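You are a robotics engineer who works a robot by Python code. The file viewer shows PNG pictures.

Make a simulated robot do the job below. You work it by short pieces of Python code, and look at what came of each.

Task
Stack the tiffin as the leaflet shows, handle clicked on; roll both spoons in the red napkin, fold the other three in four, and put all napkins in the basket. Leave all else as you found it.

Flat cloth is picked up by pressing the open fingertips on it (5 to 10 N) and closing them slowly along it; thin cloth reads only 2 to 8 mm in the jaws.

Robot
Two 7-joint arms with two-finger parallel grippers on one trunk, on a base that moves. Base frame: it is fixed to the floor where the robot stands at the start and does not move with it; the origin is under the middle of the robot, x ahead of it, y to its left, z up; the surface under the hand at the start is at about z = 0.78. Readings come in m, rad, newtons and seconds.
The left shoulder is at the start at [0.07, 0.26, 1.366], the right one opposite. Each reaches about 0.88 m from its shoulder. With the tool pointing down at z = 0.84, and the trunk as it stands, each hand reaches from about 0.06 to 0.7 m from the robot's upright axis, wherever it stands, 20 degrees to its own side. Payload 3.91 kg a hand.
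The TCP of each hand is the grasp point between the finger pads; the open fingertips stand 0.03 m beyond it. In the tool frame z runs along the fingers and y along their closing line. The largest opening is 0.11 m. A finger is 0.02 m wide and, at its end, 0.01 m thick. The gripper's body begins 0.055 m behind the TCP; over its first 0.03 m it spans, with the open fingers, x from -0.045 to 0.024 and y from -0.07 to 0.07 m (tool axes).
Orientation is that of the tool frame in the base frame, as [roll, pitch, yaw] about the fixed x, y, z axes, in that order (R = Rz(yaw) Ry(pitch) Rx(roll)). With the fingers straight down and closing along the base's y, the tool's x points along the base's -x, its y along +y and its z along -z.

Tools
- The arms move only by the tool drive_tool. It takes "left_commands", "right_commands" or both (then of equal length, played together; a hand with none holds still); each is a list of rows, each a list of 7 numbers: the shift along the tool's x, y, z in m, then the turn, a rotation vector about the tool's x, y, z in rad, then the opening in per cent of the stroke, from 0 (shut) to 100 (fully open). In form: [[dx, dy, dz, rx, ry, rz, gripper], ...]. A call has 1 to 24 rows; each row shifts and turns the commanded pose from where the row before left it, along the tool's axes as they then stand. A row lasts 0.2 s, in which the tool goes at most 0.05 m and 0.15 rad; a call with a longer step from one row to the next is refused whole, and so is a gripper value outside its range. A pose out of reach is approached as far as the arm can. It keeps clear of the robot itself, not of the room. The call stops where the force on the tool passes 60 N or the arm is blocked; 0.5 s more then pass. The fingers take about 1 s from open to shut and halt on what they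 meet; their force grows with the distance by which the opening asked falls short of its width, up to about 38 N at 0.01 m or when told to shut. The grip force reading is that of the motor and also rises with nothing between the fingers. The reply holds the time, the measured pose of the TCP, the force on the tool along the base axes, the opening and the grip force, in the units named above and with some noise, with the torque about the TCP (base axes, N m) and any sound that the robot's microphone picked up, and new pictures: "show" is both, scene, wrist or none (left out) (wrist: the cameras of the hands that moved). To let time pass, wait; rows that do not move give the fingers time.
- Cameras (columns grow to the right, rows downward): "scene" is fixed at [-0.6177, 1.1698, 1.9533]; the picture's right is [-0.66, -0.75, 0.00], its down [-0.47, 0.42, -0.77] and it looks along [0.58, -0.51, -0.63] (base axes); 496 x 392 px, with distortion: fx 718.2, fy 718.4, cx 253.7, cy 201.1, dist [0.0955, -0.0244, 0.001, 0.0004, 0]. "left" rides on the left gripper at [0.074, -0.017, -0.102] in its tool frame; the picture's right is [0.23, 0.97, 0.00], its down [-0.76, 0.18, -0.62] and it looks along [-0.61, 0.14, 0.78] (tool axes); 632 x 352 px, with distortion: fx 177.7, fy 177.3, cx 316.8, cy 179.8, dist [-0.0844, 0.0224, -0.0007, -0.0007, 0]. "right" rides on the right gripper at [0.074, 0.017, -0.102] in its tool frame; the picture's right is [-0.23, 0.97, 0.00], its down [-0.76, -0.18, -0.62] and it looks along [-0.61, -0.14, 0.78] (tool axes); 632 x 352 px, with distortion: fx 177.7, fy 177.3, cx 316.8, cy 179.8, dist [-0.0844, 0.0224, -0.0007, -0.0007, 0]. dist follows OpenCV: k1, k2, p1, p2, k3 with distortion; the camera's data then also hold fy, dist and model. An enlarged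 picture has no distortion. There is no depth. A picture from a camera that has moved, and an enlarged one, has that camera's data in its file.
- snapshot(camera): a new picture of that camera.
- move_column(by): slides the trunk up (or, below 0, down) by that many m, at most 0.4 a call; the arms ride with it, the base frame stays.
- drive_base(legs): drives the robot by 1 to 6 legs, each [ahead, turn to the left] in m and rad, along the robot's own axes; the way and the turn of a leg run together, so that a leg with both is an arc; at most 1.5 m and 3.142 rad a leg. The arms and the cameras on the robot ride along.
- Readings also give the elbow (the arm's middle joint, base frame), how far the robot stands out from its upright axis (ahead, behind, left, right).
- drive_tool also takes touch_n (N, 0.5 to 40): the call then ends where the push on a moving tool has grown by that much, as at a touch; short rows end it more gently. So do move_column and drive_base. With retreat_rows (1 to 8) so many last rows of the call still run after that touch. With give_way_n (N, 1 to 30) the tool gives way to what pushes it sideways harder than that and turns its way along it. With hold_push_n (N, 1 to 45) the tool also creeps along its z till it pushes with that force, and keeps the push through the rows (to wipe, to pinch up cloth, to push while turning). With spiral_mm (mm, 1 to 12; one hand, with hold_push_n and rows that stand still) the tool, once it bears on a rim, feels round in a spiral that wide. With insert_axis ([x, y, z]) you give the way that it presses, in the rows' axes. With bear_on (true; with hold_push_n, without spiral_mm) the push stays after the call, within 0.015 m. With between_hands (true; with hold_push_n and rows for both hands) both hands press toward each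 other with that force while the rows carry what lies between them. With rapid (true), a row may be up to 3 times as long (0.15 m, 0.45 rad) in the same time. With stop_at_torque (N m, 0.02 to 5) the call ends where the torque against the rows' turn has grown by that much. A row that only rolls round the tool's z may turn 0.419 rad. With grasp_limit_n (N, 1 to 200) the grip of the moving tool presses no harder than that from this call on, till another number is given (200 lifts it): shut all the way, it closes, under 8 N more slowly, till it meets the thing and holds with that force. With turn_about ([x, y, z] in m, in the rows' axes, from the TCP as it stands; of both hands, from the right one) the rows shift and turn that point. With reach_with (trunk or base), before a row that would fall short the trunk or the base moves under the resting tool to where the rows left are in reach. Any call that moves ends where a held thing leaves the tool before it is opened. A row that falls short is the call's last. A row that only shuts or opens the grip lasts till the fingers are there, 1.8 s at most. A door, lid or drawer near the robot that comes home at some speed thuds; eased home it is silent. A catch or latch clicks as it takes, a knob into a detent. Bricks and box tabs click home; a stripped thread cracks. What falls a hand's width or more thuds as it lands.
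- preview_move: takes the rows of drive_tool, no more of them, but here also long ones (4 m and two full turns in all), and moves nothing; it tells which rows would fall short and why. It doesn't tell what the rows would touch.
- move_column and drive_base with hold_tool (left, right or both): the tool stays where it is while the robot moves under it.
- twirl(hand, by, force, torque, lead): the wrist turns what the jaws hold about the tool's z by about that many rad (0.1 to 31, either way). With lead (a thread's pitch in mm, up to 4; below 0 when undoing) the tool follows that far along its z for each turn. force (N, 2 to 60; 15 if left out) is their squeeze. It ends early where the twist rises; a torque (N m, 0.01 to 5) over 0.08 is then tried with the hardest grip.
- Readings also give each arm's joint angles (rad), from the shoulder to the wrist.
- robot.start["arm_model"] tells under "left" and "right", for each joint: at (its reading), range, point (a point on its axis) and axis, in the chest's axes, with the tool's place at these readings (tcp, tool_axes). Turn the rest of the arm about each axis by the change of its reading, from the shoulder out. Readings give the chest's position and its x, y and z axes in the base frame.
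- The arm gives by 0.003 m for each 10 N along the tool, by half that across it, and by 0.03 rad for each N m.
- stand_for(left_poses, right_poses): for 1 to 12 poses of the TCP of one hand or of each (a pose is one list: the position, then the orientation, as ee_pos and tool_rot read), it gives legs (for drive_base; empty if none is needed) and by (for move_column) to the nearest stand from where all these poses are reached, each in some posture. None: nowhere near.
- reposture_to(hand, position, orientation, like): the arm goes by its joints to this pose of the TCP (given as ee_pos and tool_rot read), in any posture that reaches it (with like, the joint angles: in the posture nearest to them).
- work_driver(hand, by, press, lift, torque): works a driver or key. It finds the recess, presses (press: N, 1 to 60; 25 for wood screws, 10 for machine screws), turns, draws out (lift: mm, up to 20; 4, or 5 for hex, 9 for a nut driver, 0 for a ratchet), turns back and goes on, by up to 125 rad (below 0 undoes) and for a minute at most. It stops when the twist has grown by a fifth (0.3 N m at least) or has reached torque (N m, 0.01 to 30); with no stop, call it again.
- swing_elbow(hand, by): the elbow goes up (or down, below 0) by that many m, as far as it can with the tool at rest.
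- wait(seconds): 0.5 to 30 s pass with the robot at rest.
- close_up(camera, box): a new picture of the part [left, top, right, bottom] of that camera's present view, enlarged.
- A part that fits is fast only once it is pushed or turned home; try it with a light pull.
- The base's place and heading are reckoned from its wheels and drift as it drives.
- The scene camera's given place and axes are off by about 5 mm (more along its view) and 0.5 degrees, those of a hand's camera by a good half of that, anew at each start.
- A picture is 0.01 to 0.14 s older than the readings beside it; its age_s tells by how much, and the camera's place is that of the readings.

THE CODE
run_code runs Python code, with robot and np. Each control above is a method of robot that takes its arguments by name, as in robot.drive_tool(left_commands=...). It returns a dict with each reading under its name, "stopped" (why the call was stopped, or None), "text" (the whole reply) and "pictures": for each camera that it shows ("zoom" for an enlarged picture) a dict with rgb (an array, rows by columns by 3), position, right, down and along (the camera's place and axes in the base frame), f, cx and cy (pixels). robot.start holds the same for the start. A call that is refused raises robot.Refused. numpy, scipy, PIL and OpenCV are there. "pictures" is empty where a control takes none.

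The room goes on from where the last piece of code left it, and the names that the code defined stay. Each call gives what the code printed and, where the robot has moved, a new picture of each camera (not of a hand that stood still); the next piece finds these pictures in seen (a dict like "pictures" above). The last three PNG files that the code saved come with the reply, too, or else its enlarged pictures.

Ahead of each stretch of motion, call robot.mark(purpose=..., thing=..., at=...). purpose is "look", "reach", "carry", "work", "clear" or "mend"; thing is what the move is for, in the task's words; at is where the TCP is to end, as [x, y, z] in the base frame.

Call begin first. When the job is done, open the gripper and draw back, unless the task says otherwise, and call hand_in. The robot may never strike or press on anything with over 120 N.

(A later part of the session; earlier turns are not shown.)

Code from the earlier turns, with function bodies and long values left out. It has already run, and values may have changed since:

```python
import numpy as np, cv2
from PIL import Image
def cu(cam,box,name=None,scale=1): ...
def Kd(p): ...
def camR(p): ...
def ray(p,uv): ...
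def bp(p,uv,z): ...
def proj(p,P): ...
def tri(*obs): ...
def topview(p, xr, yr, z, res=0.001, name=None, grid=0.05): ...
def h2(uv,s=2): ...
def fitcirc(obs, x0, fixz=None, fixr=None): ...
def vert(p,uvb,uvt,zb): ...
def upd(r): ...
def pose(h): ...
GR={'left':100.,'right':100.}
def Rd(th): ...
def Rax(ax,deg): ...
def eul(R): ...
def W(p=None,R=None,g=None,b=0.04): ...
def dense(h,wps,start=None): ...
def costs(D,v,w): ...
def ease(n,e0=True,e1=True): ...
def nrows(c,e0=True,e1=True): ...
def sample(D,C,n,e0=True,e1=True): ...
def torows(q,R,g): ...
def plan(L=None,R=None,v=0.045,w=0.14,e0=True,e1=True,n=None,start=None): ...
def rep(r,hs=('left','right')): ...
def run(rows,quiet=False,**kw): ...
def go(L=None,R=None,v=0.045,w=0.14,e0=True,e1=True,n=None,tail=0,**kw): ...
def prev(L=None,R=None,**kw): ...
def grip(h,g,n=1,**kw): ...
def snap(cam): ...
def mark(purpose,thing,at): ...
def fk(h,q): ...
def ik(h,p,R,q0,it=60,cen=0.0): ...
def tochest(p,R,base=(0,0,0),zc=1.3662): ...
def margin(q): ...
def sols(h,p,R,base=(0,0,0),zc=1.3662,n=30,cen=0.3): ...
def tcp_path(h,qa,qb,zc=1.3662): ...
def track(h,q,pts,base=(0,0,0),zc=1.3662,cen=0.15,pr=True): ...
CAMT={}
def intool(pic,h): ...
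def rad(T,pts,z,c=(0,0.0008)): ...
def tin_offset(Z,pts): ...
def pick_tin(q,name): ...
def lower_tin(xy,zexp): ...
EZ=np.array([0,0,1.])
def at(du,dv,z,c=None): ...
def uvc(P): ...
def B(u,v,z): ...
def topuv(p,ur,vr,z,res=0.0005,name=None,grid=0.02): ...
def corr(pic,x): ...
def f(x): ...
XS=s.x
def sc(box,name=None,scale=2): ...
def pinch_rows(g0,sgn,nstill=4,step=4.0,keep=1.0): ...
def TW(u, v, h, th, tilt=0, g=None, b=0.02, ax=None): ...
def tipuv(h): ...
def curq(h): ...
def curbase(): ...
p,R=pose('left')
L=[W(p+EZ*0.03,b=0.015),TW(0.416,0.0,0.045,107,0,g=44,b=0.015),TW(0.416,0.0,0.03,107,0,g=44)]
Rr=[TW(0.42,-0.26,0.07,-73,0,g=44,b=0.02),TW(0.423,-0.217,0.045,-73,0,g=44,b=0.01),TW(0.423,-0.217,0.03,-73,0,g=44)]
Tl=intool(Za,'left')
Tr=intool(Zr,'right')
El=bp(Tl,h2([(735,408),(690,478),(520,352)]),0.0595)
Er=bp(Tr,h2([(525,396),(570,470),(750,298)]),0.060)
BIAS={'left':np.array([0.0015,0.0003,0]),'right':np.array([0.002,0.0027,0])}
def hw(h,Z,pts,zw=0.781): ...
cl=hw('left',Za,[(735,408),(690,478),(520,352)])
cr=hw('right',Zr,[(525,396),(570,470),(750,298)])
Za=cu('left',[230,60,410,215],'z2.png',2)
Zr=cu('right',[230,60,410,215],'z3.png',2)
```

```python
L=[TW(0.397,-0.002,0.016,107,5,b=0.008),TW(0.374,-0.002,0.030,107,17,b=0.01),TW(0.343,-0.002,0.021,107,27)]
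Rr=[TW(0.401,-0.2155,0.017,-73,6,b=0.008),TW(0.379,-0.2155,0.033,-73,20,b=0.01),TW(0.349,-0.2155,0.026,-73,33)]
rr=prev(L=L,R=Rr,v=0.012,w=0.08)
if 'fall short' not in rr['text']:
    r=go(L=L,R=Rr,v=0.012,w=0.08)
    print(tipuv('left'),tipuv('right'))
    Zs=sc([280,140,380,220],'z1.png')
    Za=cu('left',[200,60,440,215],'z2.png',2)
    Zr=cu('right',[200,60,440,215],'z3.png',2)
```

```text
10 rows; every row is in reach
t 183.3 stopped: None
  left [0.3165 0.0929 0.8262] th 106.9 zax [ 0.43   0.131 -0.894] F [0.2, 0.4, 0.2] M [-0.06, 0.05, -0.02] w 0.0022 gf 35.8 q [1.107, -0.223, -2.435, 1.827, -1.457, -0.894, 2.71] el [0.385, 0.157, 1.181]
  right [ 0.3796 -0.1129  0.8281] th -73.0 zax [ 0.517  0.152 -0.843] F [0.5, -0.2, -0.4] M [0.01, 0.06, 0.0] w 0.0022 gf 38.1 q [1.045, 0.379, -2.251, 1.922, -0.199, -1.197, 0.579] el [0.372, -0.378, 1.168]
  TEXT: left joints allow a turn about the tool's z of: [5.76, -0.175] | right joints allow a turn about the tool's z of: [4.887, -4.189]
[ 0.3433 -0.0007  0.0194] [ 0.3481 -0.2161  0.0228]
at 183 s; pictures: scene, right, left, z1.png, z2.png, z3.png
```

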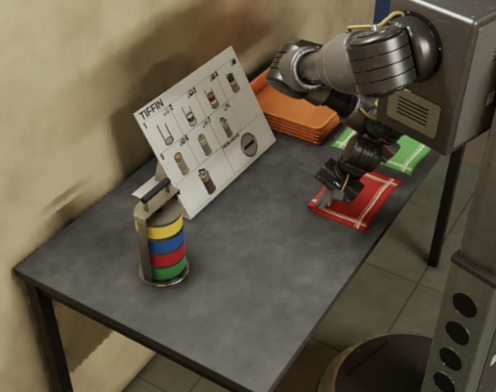

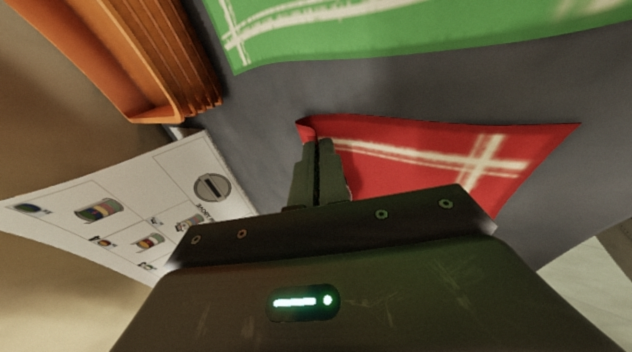

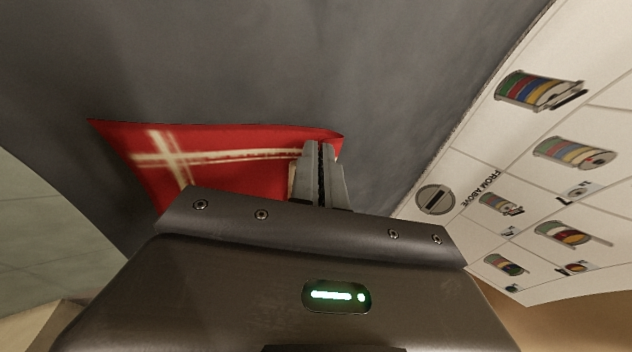

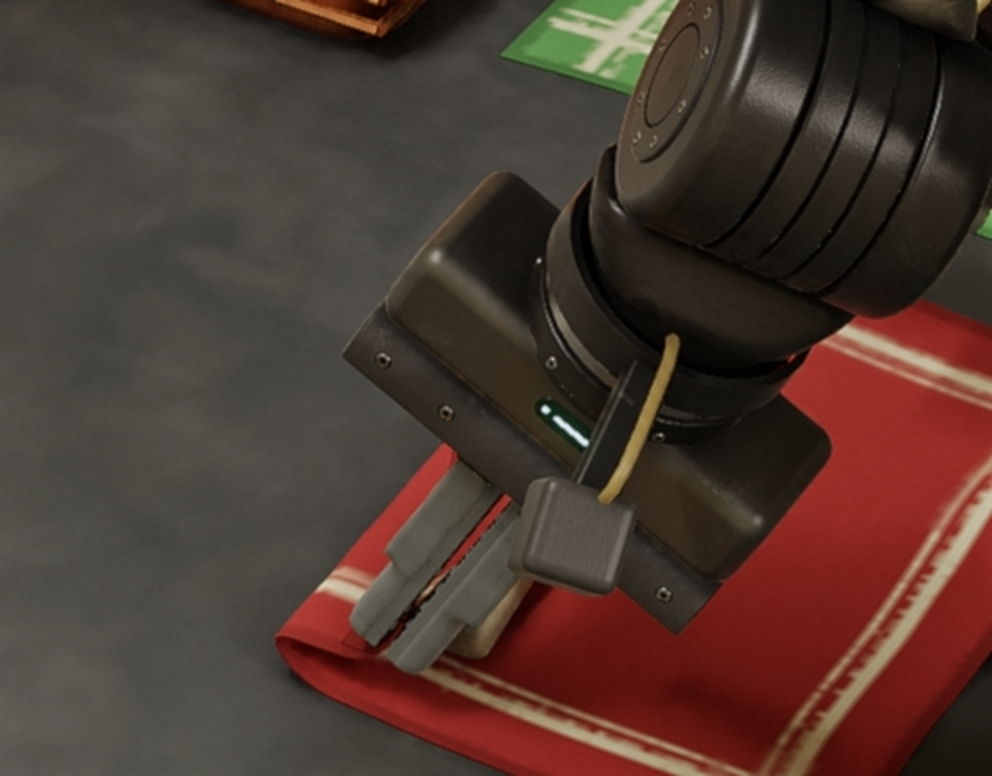

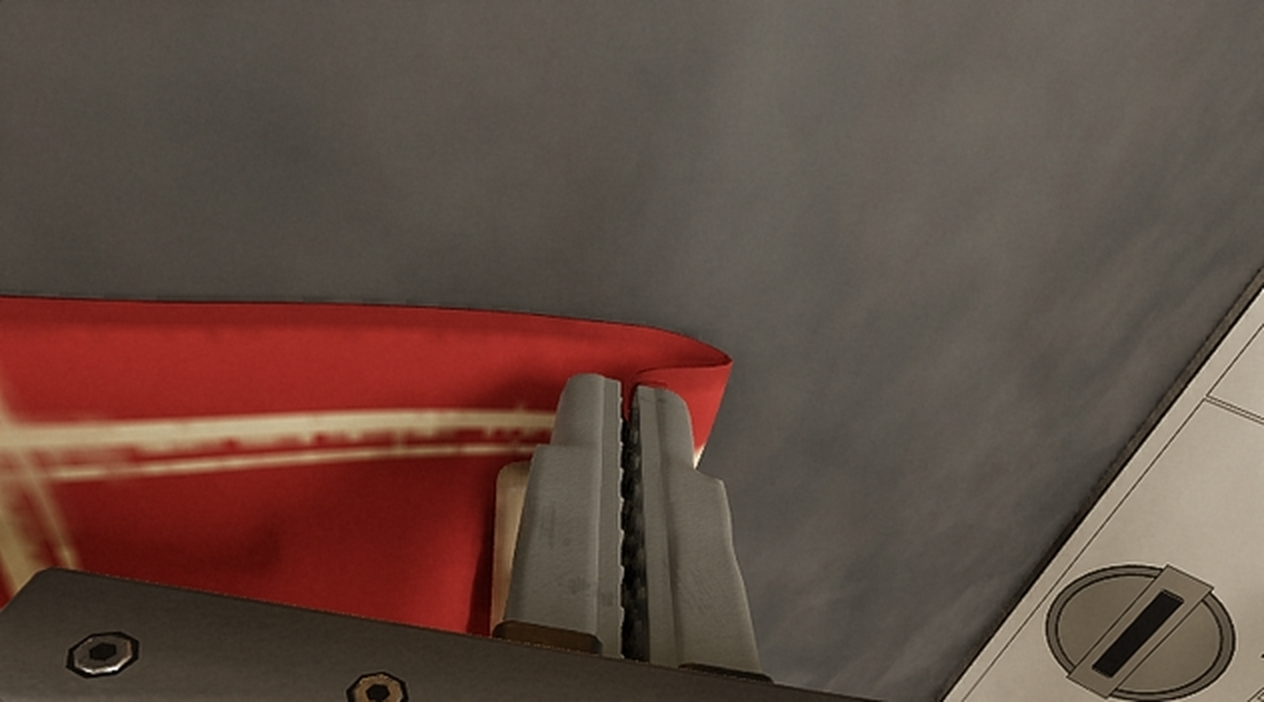

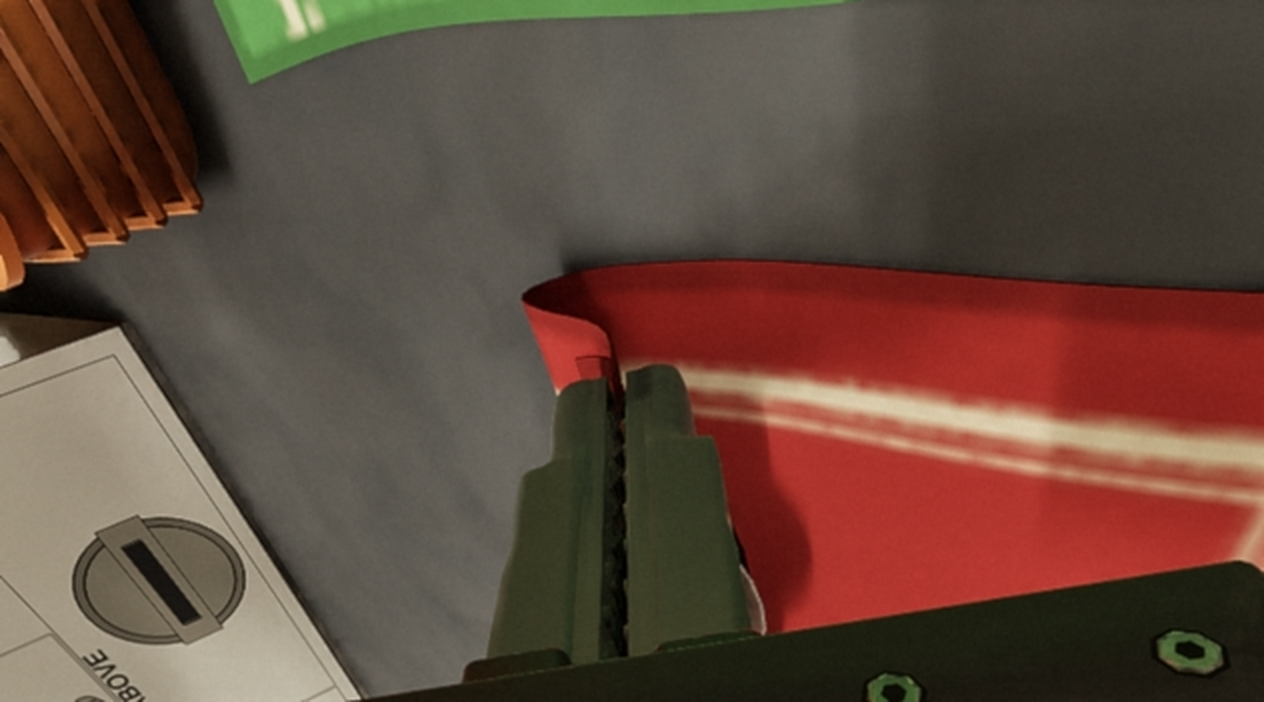

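```python
L=[TW(0.337,-0.002,0.021,107,27,g=0,b=0.002),TW(0.328,-0.002,0.024,107,26,g=18,b=0.004),TW(0.305,0.0,0.05,107,18,g=25,b=0.01),TW(0.234,0.009,0.055,107,0,g=46,b=0.015),TW(0.234,0.009,0.03,107,0,g=46)]
Rr=[TW(0.343,-0.2155,0.025,-73,35,g=0,b=0.002),TW(0.334,-0.2155,0.028,-73,35,g=18,b=0.004),TW(0.309,-0.2165,0.054,-73,24,g=25,b=0.01),TW(0.236,-0.219,0.058,-73,0,g=46,b=0.015),TW(0.236,-0.219,0.03,-73,0,g=46)]
rr=prev(L=L,R=Rr,v=0.02,w=0.1)
if 'fall short' not in rr['text']:
    r=go(L=L[:2],R=Rr[:2],v=0.005,w=0.08,tail=1,quiet=True)
    Zs0=sc([280,140,380,220],'z2.png')
    mark('reach','red napkin',B(0.235,-0.105,0.812))
    r=go(L=L[2:],R=Rr[2:],v=0.025,w=0.1)
    Zs=sc([280,135,410,235],'z1.png')
    Zr=cu('right',[130,40,440,215],'z3.png',2)
```

```text
11 rows; every row is in reach
t 187.1 stopped: None
  left [0.2215 0.0754 0.8401] th 106.7 zax [-0.006  0.001 -1.   ] F [0.0, 0.1, 0.5] M [-0.01, 0.0, -0.01] w 0.0508 gf 0.1 q [1.124, -0.052, -2.276, 2.018, -1.136, -0.682, 2.37] el [0.401, 0.217, 1.185]
  right [ 0.2894 -0.1429  0.8395] th -72.9 zax [ 0.  0. -1.] F [0.1, -0.2, 0.0] M [0.02, 0.03, -0.01] w 0.0508 gf 0.0 q [1.042, 0.328, -1.986, 1.986, -1.225, -0.691, 1.346] el [0.381, -0.355, 1.17]
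  TEXT: left joints allow a turn about the tool's z of: [5.411, -0.698] | right joints allow a turn about the tool's z of: [1.571, -4.538]
at 187 s; pictures: scene, right, left, z2.png, z1.png, z3.png
```

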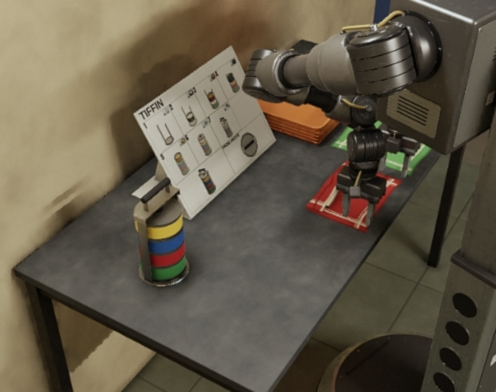

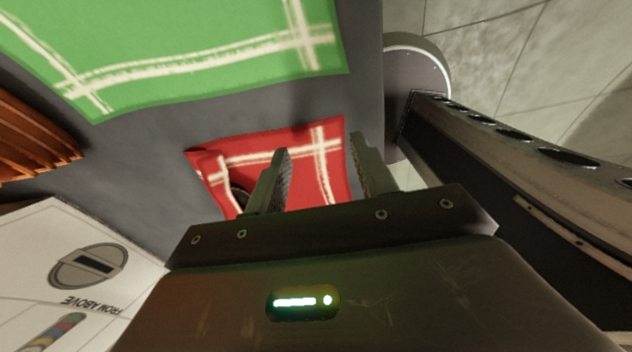

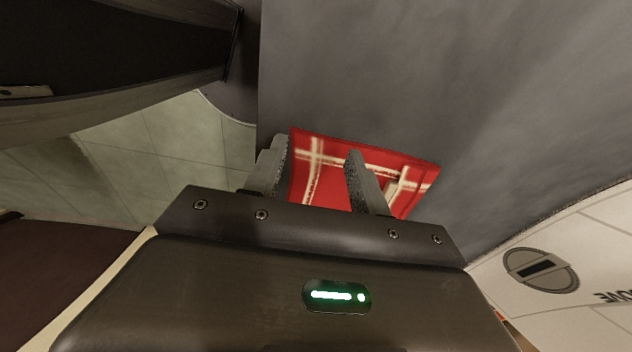

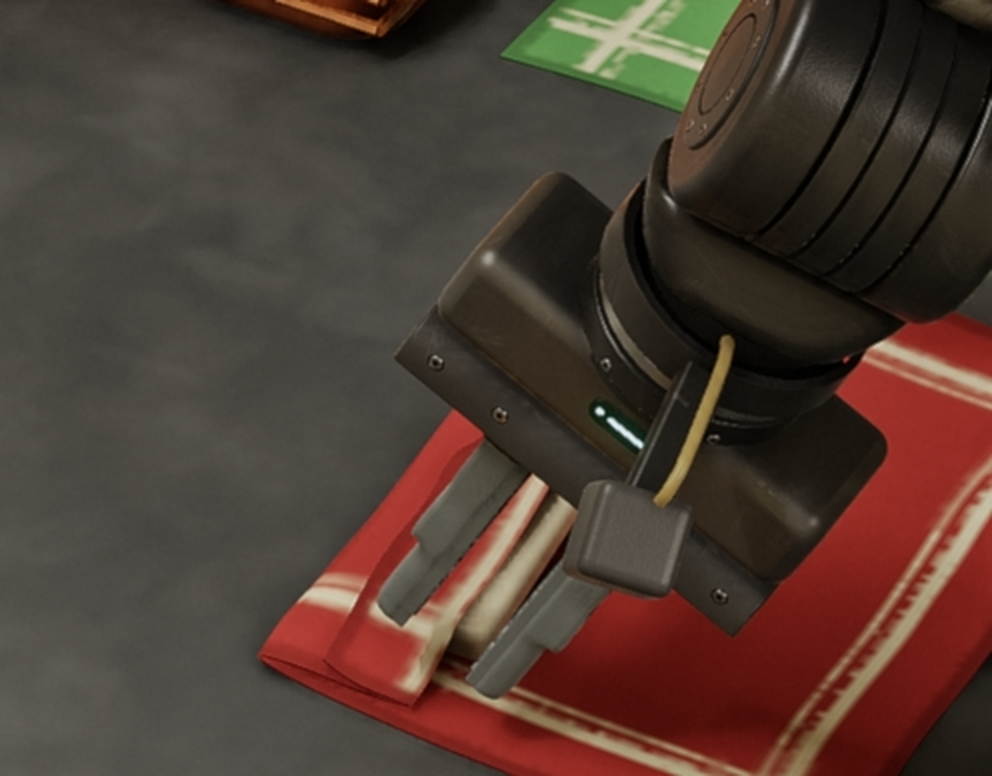

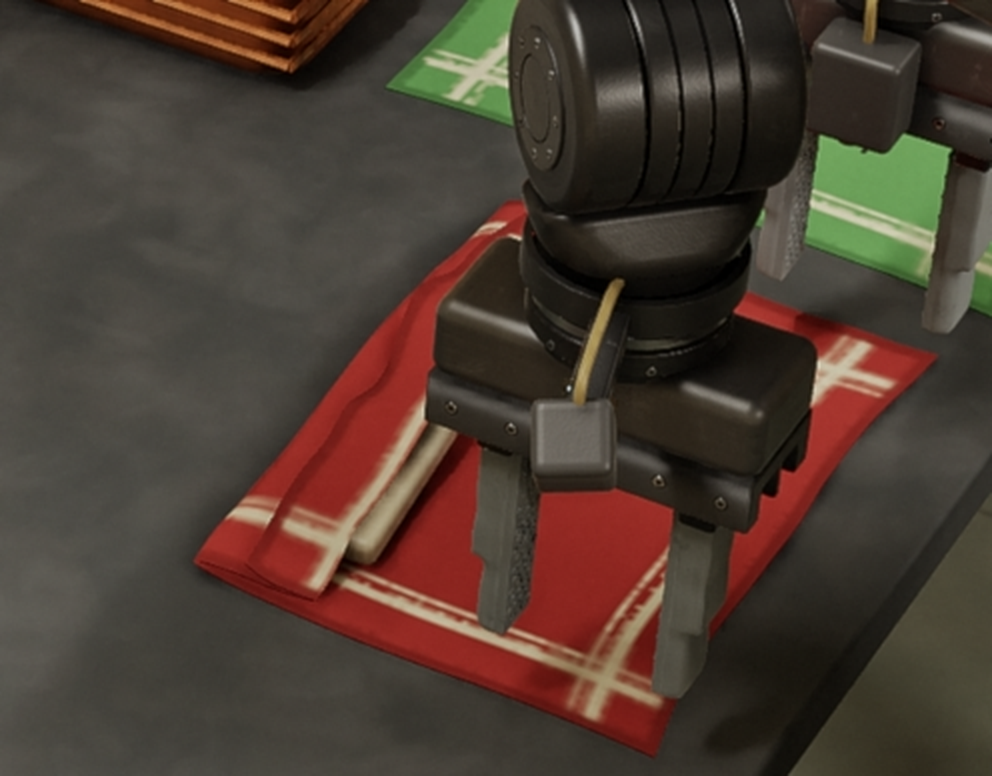

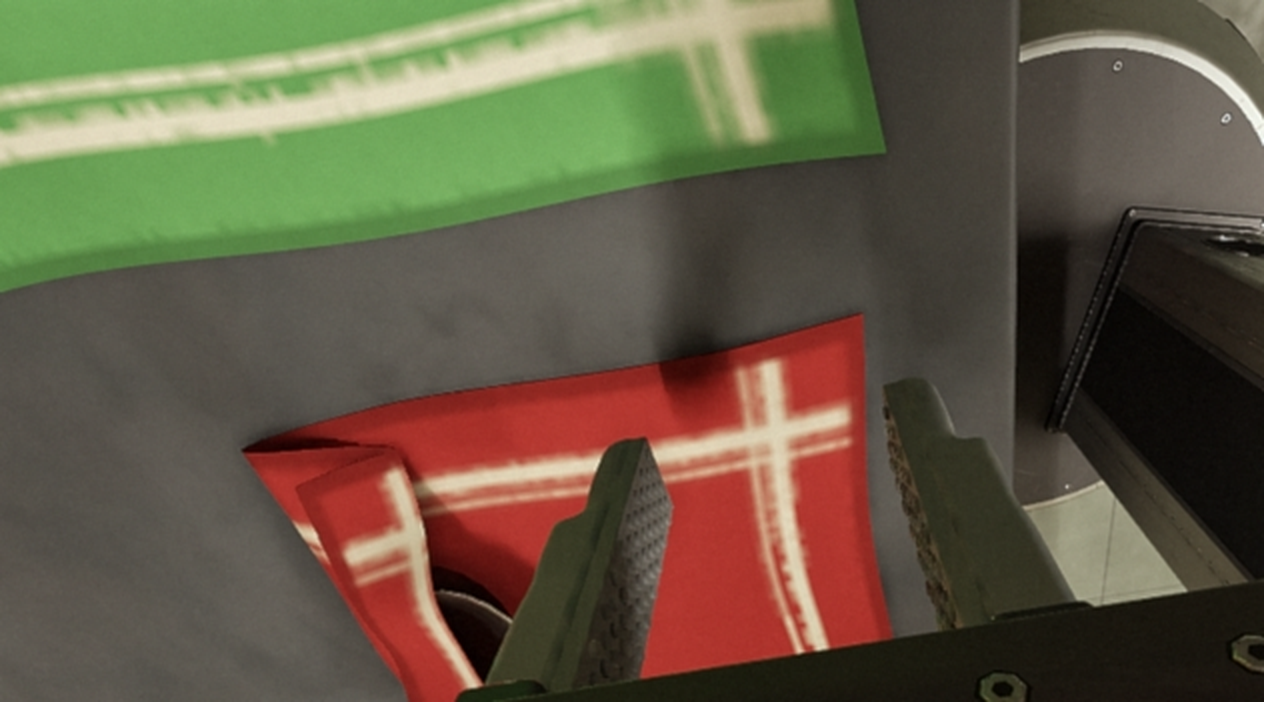

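```python
Zs=sc([298,165,358,222],'z1.png')
Za=cu('left',[365,140,455,222],'z2.png',2)
Zr=cu('right',[170,130,280,222],'z3.png',2)
```

```text
at 187 s; pictures: z1.png, z2.png, z3.png
```

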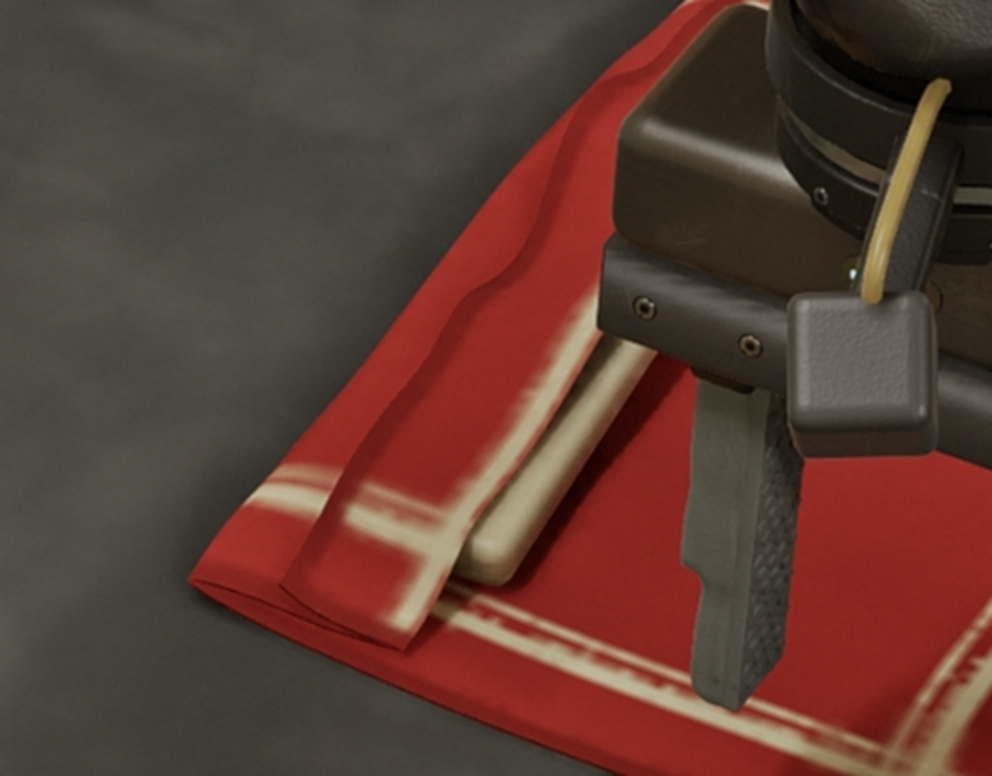

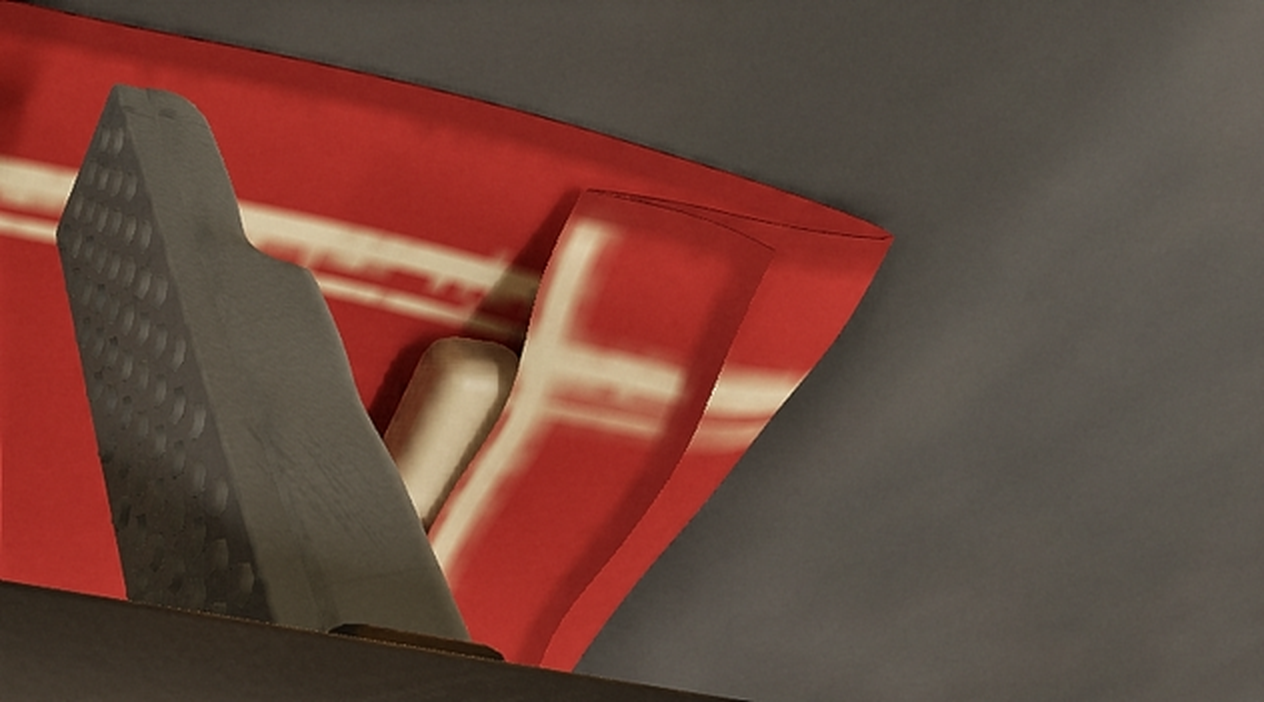

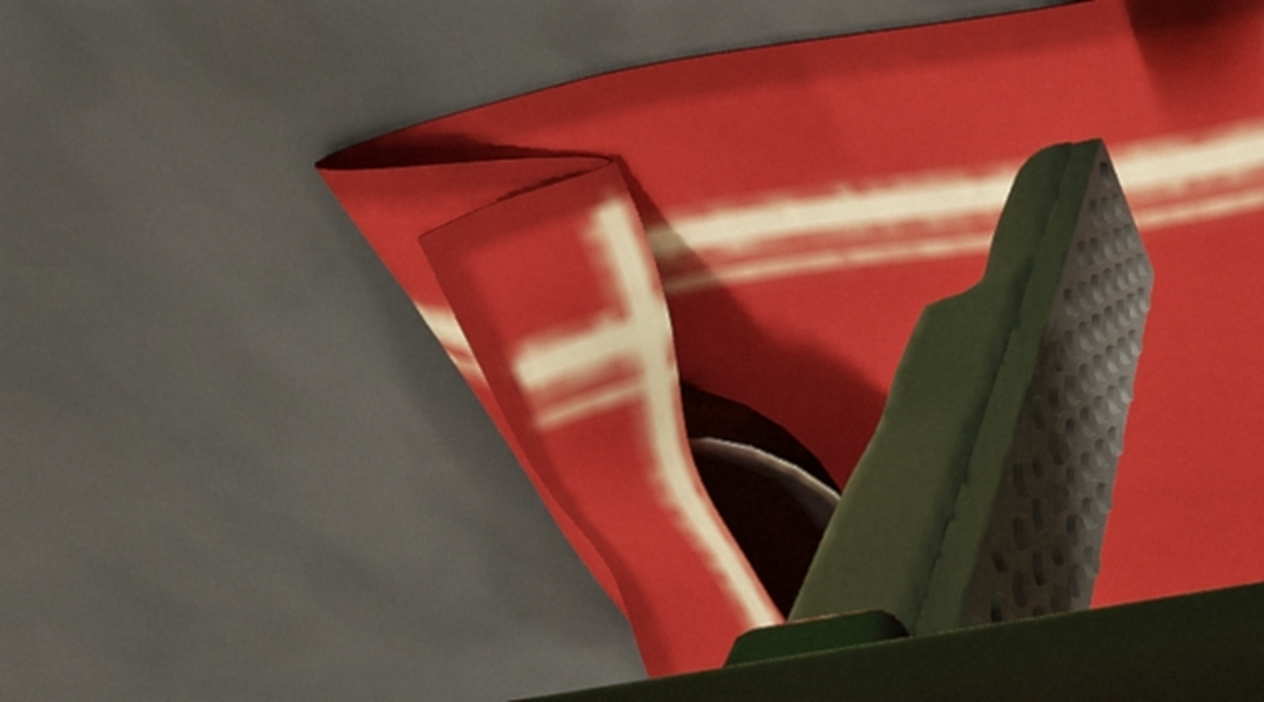

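```python
import inspect
print(tipuv('left'),tipuv('right'),GR)
```

```text
[0.2336 0.0095 0.0301] [ 0.2369 -0.2192  0.0295] {'left': 46.0, 'right': 46.0}
at 187 s; pictures: none, as the robot has not moved
```

```python
pl=snap('left'); pr=snap('right'); ps=snap('scene')
Image.fromarray(pl['rgb']).resize((1264,704),Image.LANCZOS).save('l.png')
Image.fromarray(pr['rgb']).resize((1264,704),Image.LANCZOS).save('r.png')
print(proj(corr(ps,XS),B(0.3,-0.1,0.78)))
c=proj(corr(ps,XS),B(0.3,-0.1,0.78)).ravel()
Z=sc([int(c[0])-70,int(c[1])-55,int(c[0])+70,int(c[1])+55],'s.png')
```

```text
[[351.272  195.3749]]
at 187 s; pictures: l.png, r.png, s.png
```

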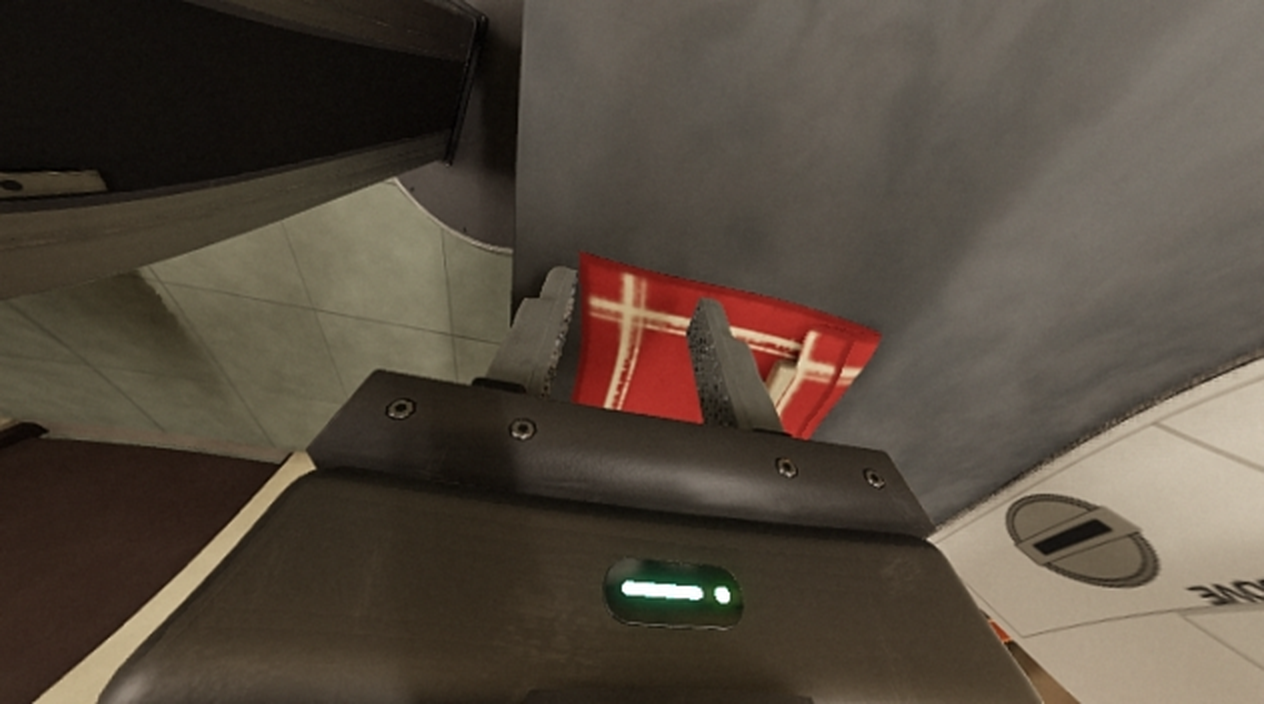

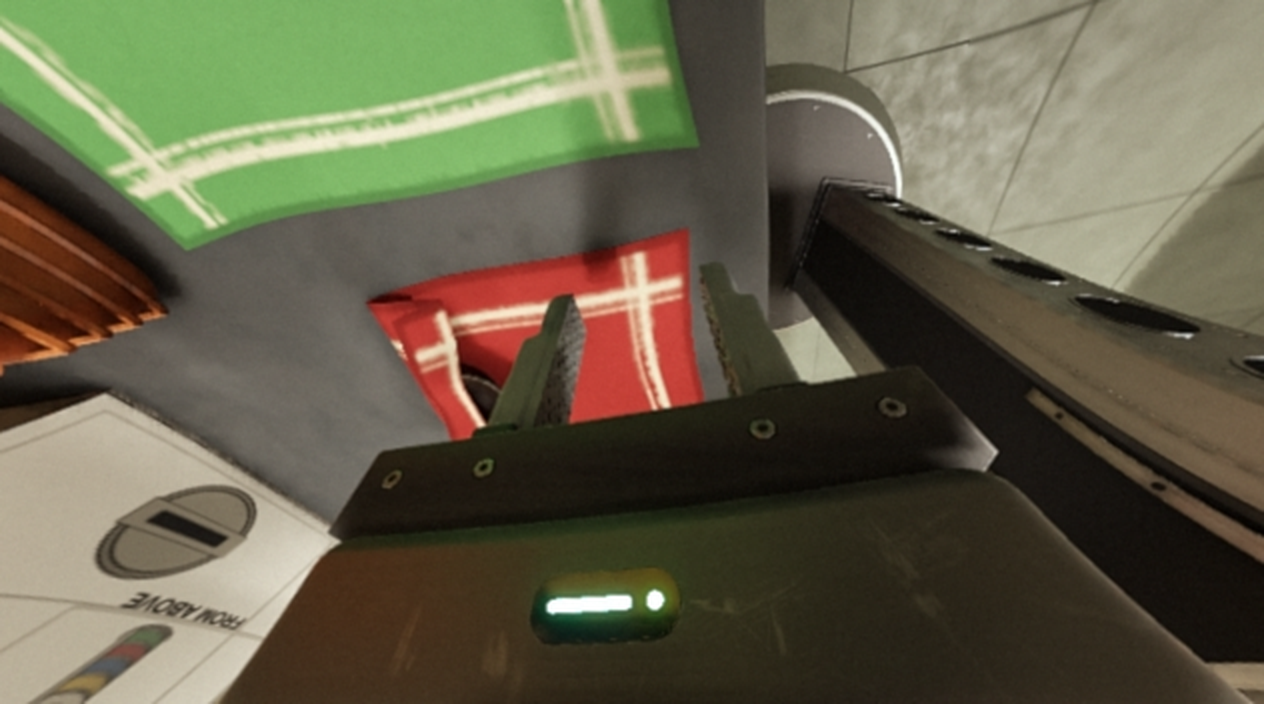

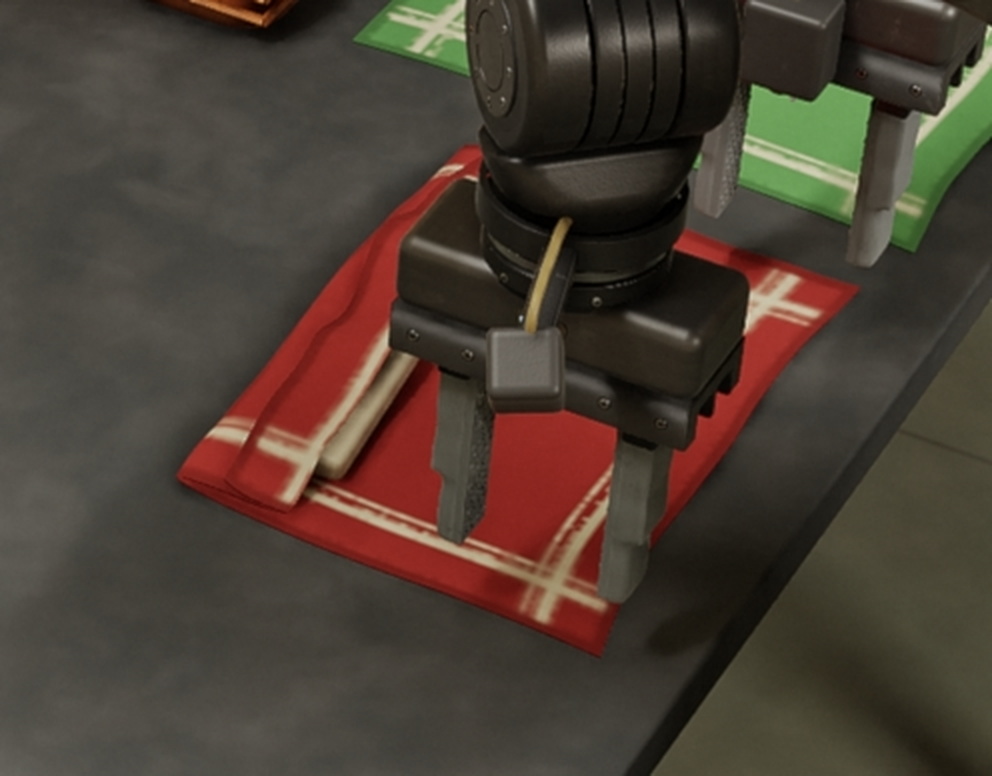

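```python
L=[TW(0.29,-0.015,0.045,107,g=50),TW(0.349,-0.04,0.034,107,g=50)]
R=[TW(0.29,-0.195,0.048,-73,g=50),TW(0.351,-0.17,0.036,-73,g=50)]
rr=prev(L=L,R=R,v=0.035)
if 'fall short' not in rr['text']:
    mark('reach','red napkin',L[-1]['p'])
    r=go(L=L,R=R,v=0.035)
    ZL=cu('left',[260,100,460,230],'l.png',2); ZR=cu('right',[170,100,370,230],'r.png',2)
    Z=sc([290,150,390,230],'s.png')
    print(tipuv('left'),tipuv('right'))
```

```text
5 rows; every row is in reach
t 188.6 stopped: None
  left [0.3462 0.061  0.8446] th 107.2 zax [-0.004  0.002 -1.   ] F [-0.2, 0.1, 0.4] M [-0.01, -0.04, -0.01] w 0.0547 gf 0.1 q [1.257, 0.037, -2.182, 1.758, -1.009, -0.415, 1.998] el [0.425, 0.249, 1.231]
  right [ 0.3843 -0.0637  0.8468] th -73.0 zax [-0.     0.002 -1.   ] F [0.0, -0.4, 0.1] M [0.05, 0.0, -0.01] w 0.0547 gf 0.0 q [1.157, 0.127, -1.946, 1.639, -1.168, -0.436, 1.203] el [0.412, -0.28, 1.203]
  TEXT: left joints allow a turn about the tool's z of: [5.061, -1.047] | right joints allow a turn about the tool's z of: [1.92, -4.363]
[ 0.3492 -0.0397  0.0346] [ 0.3504 -0.1702  0.0368]
at 189 s; pictures: scene, right, left, l.png, r.png, s.png
```

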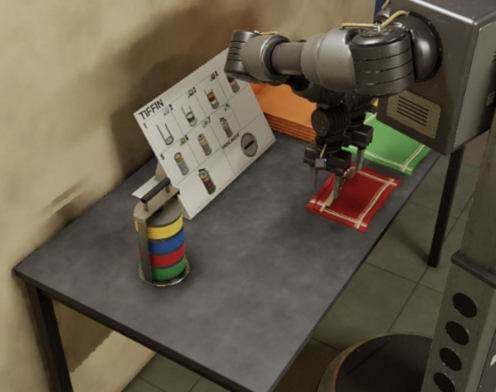

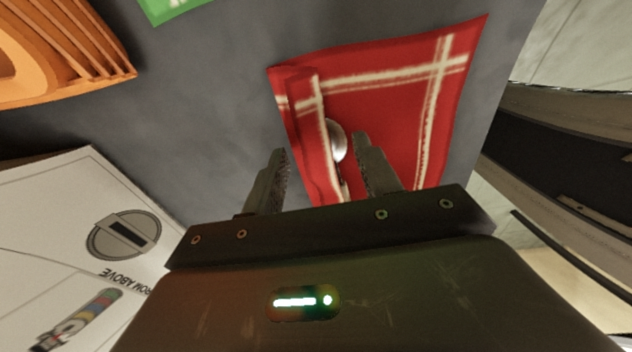

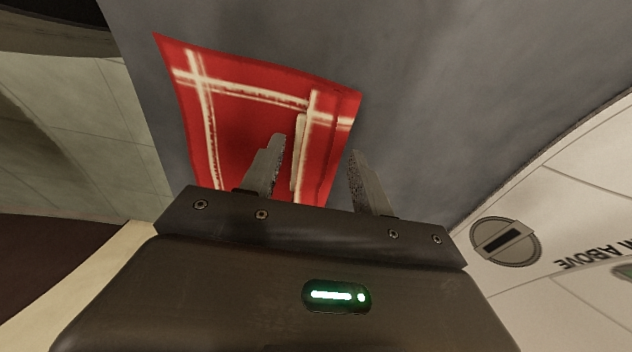

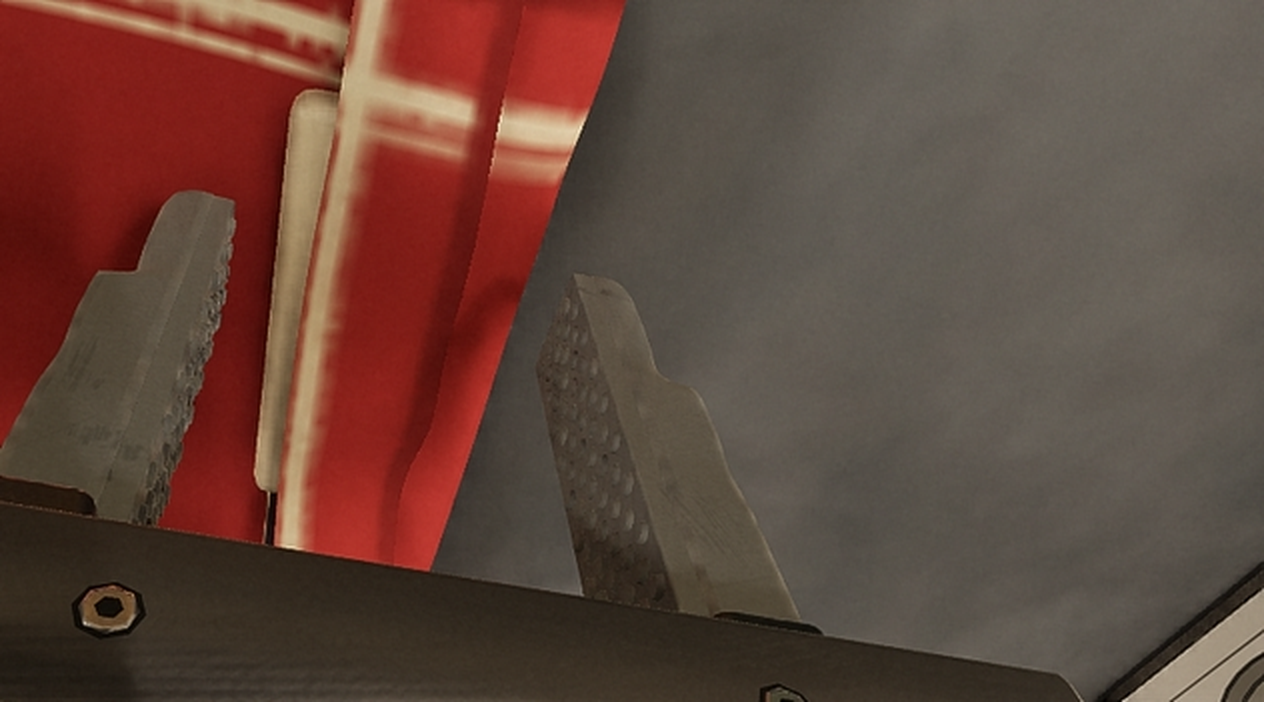

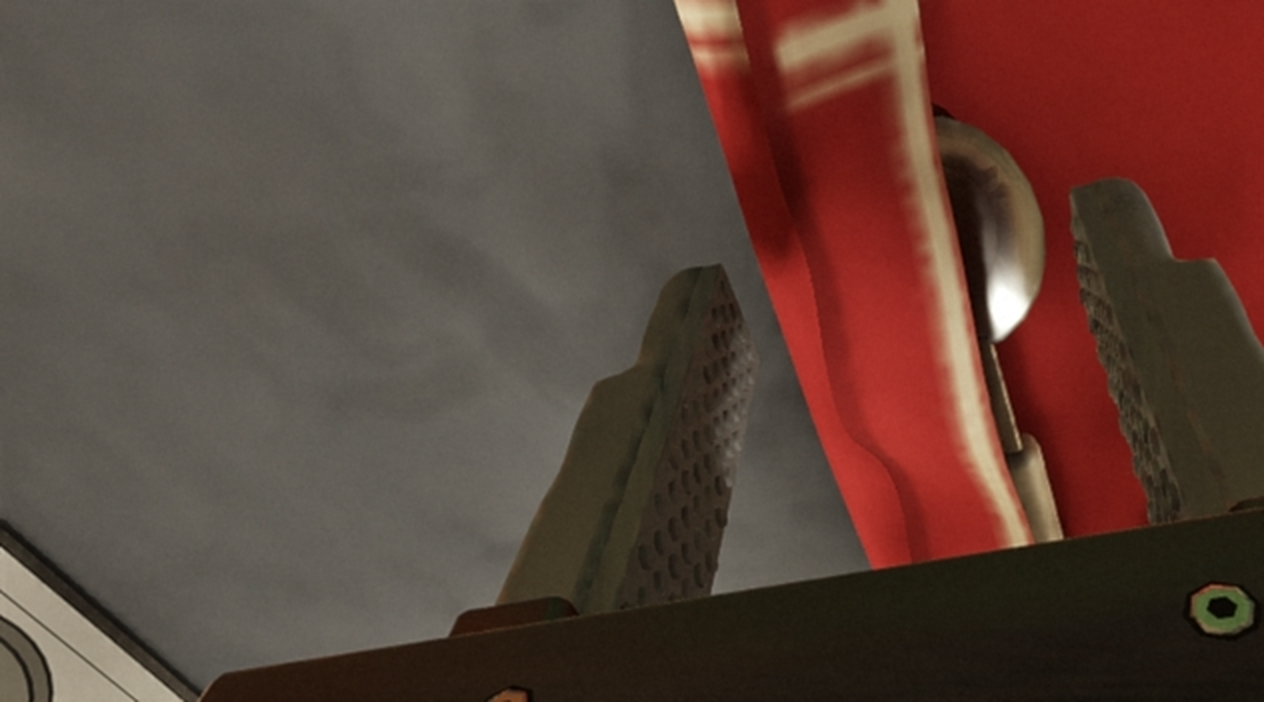

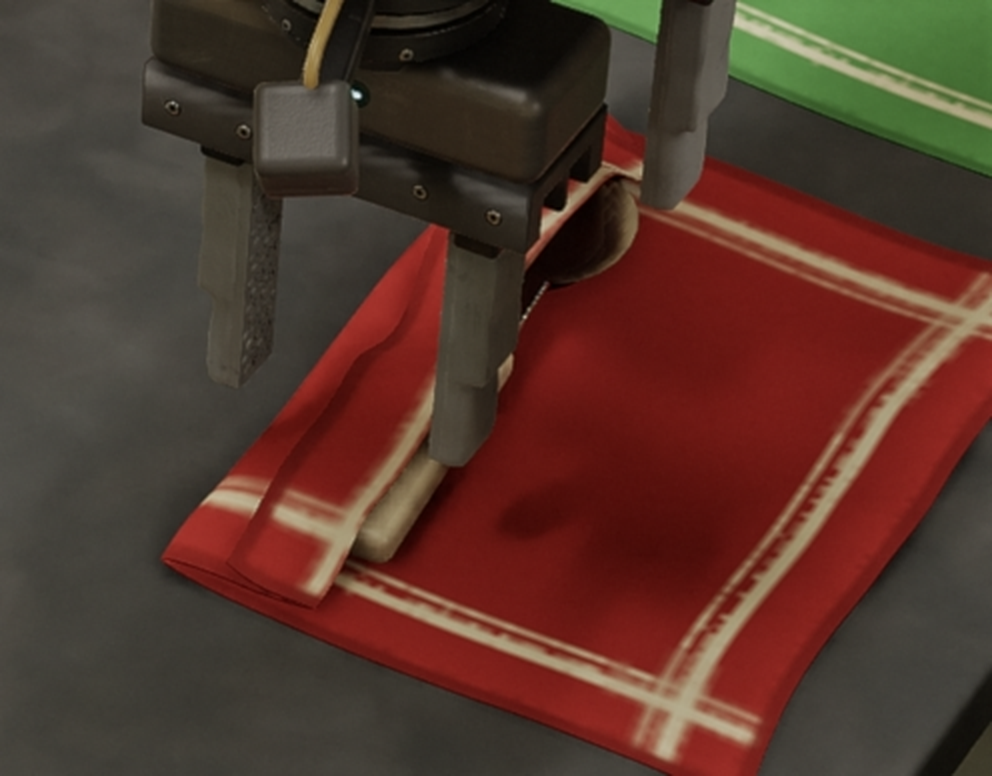

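```python
hl=[(520,30),(497,140),(460,320),(435,430),(410,465),(400,520)]
al=[(345,60),(325,200),(300,350),(282,500)]
for z in (0.790,0.795,0.80):
    print(z,'hem L',hw('left',ZL,hl,z).round(4).tolist()); print('  apex',hw('left',ZL,al,z).round(4).tolist())
hs=[(230,562),(262,505),(300,450),(350,375),(395,335),(420,290)]
as_=[(320,605),(350,540),(385,480),(425,420)]
for z in (0.790,0.795,0.80):
    print(z,'hem S',uvc(bp(Z,h2(hs),z)).round(4).tolist()); print('  apex',uvc(bp(Z,h2(as_),z)).round(4).tolist())
hr=[(745,50),(775,170),(812,280),(828,380),(850,432),(890,460),(910,540)]
ar=[(925,60),(945,180),(975,340),(1000,440),(1030,530)]
for z in (0.795,0.80,0.805):
    print(z,'hem R',hw('right',ZR,hr,z).round(4).tolist()); print('  apex',hw('right',ZR,ar,z).round(4).tolist())
```

```text
0.79 hem L [[0.3606, -0.0011, 0.79], [0.3626, -0.0194, 0.79], [0.3668, -0.0563, 0.79], [0.3694, -0.0846, 0.79], [0.3666, -0.0957, 0.79], [0.3687, -0.113, 0.79]]
  apex [[0.3338, -0.0126, 0.79], [0.3354, -0.0377, 0.79], [0.3368, -0.0712, 0.79], [0.3401, -0.1135, 0.79]]
0.795 hem L [[0.3597, -0.0, 0.795], [0.3616, -0.0178, 0.795], [0.3656, -0.0534, 0.795], [0.3682, -0.0809, 0.795], [0.3655, -0.0916, 0.795], [0.3675, -0.1084, 0.795]]
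  apex [[0.3338, -0.0112, 0.795], [0.3353, -0.0355, 0.795], [0.3366, -0.0679, 0.795], [0.3399, -0.1089, 0.795]]
0.8 hem L [[0.3588, 0.001, 0.8], [0.3606, -0.0161, 0.8], [0.3645, -0.0506, 0.8], [0.367, -0.0771, 0.8], [0.3644, -0.0876, 0.8], [0.3663, -0.1037, 0.8]]
  apex [[0.3337, -0.0098, 0.8], [0.3352, -0.0332, 0.8], [0.3365, -0.0645, 0.8], [0.3396, -0.1042, 0.8]]
0.79 hem S [[0.3568, 0.0121, 0.79], [0.3609, -0.0136, 0.79], [0.3633, -0.04, 0.79], [0.3671, -0.0765, 0.79], [0.3649, -0.0991, 0.79], [0.3684, -0.1211, 0.79]]
  apex [[0.3284, 0.0152, 0.79], [0.3342, -0.013, 0.79], [0.338, -0.0407, 0.79], [0.3407, -0.0697, 0.79]]
0.795 hem S [[0.3541, 0.0176, 0.795], [0.3582, -0.008, 0.795], [0.3606, -0.0342, 0.795], [0.3644, -0.0706, 0.795], [0.3622, -0.0931, 0.795], [0.3657, -0.115, 0.795]]
  apex [[0.3258, 0.0207, 0.795], [0.3316, -0.0073, 0.795], [0.3354, -0.0349, 0.795], [0.3381, -0.0638, 0.795]]
0.8 hem S [[0.3515, 0.0232, 0.8], [0.3555, -0.0023, 0.8], [0.3579, -0.0285, 0.8], [0.3617, -0.0647, 0.8], [0.3595, -0.0871, 0.8], [0.363, -0.1089, 0.8]]
  apex [[0.3233, 0.0263, 0.8], [0.3291, -0.0017, 0.8], [0.3328, -0.0291, 0.8], [0.3356, -0.0579, 0.8]]
0.795 hem R [[0.3697, -0.206, 0.795], [0.371, -0.1855, 0.795], [0.3705, -0.163, 0.795], [0.3737, -0.1396, 0.795], [0.3726, -0.1252, 0.795], [0.3658, -0.1155, 0.795], [0.3667, -0.0899, 0.795]]
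  apex [[0.3415, -0.1981, 0.795], [0.342, -0.1772, 0.795], [0.3422, -0.1428, 0.795], [0.3411, -0.1159, 0.795], [0.3381, -0.087, 0.795]]
0.8 hem R [[0.3687, -0.2072, 0.8], [0.3699, -0.1874, 0.8], [0.3694, -0.1656, 0.8], [0.3725, -0.143, 0.8], [0.3714, -0.1291, 0.8], [0.3649, -0.1197, 0.8], [0.3657, -0.0948, 0.8]]
  apex [[0.3413, -0.1996, 0.8], [0.3418, -0.1793, 0.8], [0.3421, -0.146, 0.8], [0.3409, -0.1201, 0.8], [0.338, -0.0921, 0.8]]
0.805 hem R [[0.3676, -0.2084, 0.805], [0.3688, -0.1893, 0.805], [0.3683, -0.1682, 0.805], [0.3713, -0.1464, 0.805], [0.3703, -0.1329, 0.805], [0.3639, -0.1238, 0.805], [0.3647, -0.0998, 0.805]]
  apex [[0.3412, -0.201, 0.805], [0.3417, -0.1815, 0.805], [0.3419, -0.1493, 0.805], [0.3408, -0.1242, 0.805], [0.338, -0.0972, 0.805]]
at 189 s; pictures: none, as the robot has not moved
```

```python
HP=0.0273
L=[TW(0.372-HP,-0.04,0.02,107,b=0.004),TW(0.372-HP,-0.04,0.006,107,b=0.002)]
R=[TW(0.376-HP,-0.17,0.025,-73,b=0.004),TW(0.376-HP,-0.17,0.013,-73,b=0.002)]
mark('work','red napkin',L[-1]['p'])
r=go(L=L,R=R,v=0.012,touch_n=3)
print(tipuv('left'),tipuv('right'))
ZL=cu('left',[260,100,460,230],'l.png',2); ZR=cu('right',[170,100,370,230],'r.png',2)
Z=sc([290,150,390,230],'s.png')
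```

```text
t 190.4 stopped: None
  left [0.3423 0.0597 0.816 ] th 107.2 zax [ 0.002 -0.005 -1.   ] F [0.0, 0.5, 0.4] M [-0.06, -0.01, 0.0] w 0.0547 gf 0.0 q [1.194, 0.033, -2.203, 1.682, -0.96, -0.445, 1.934] el [0.416, 0.247, 1.209]
  right [ 0.3827 -0.0642  0.8222] th -73.0 zax [-0.     0.002 -1.   ] F [0.1, -0.3, -0.2] M [0.04, 0.01, -0.01] w 0.0547 gf 0.1 q [1.114, 0.122, -1.965, 1.573, -1.115, -0.454, 1.138] el [0.405, -0.278, 1.187]
  TEXT: left joints allow a turn about the tool's z of: [5.061, -1.222] | right joints allow a turn about the tool's z of: [2.094, -4.363]
[ 0.3452 -0.0401  0.006 ] [ 0.3487 -0.1702  0.0122]
at 190 s; pictures: scene, right, left, l.png, r.png, s.png
```

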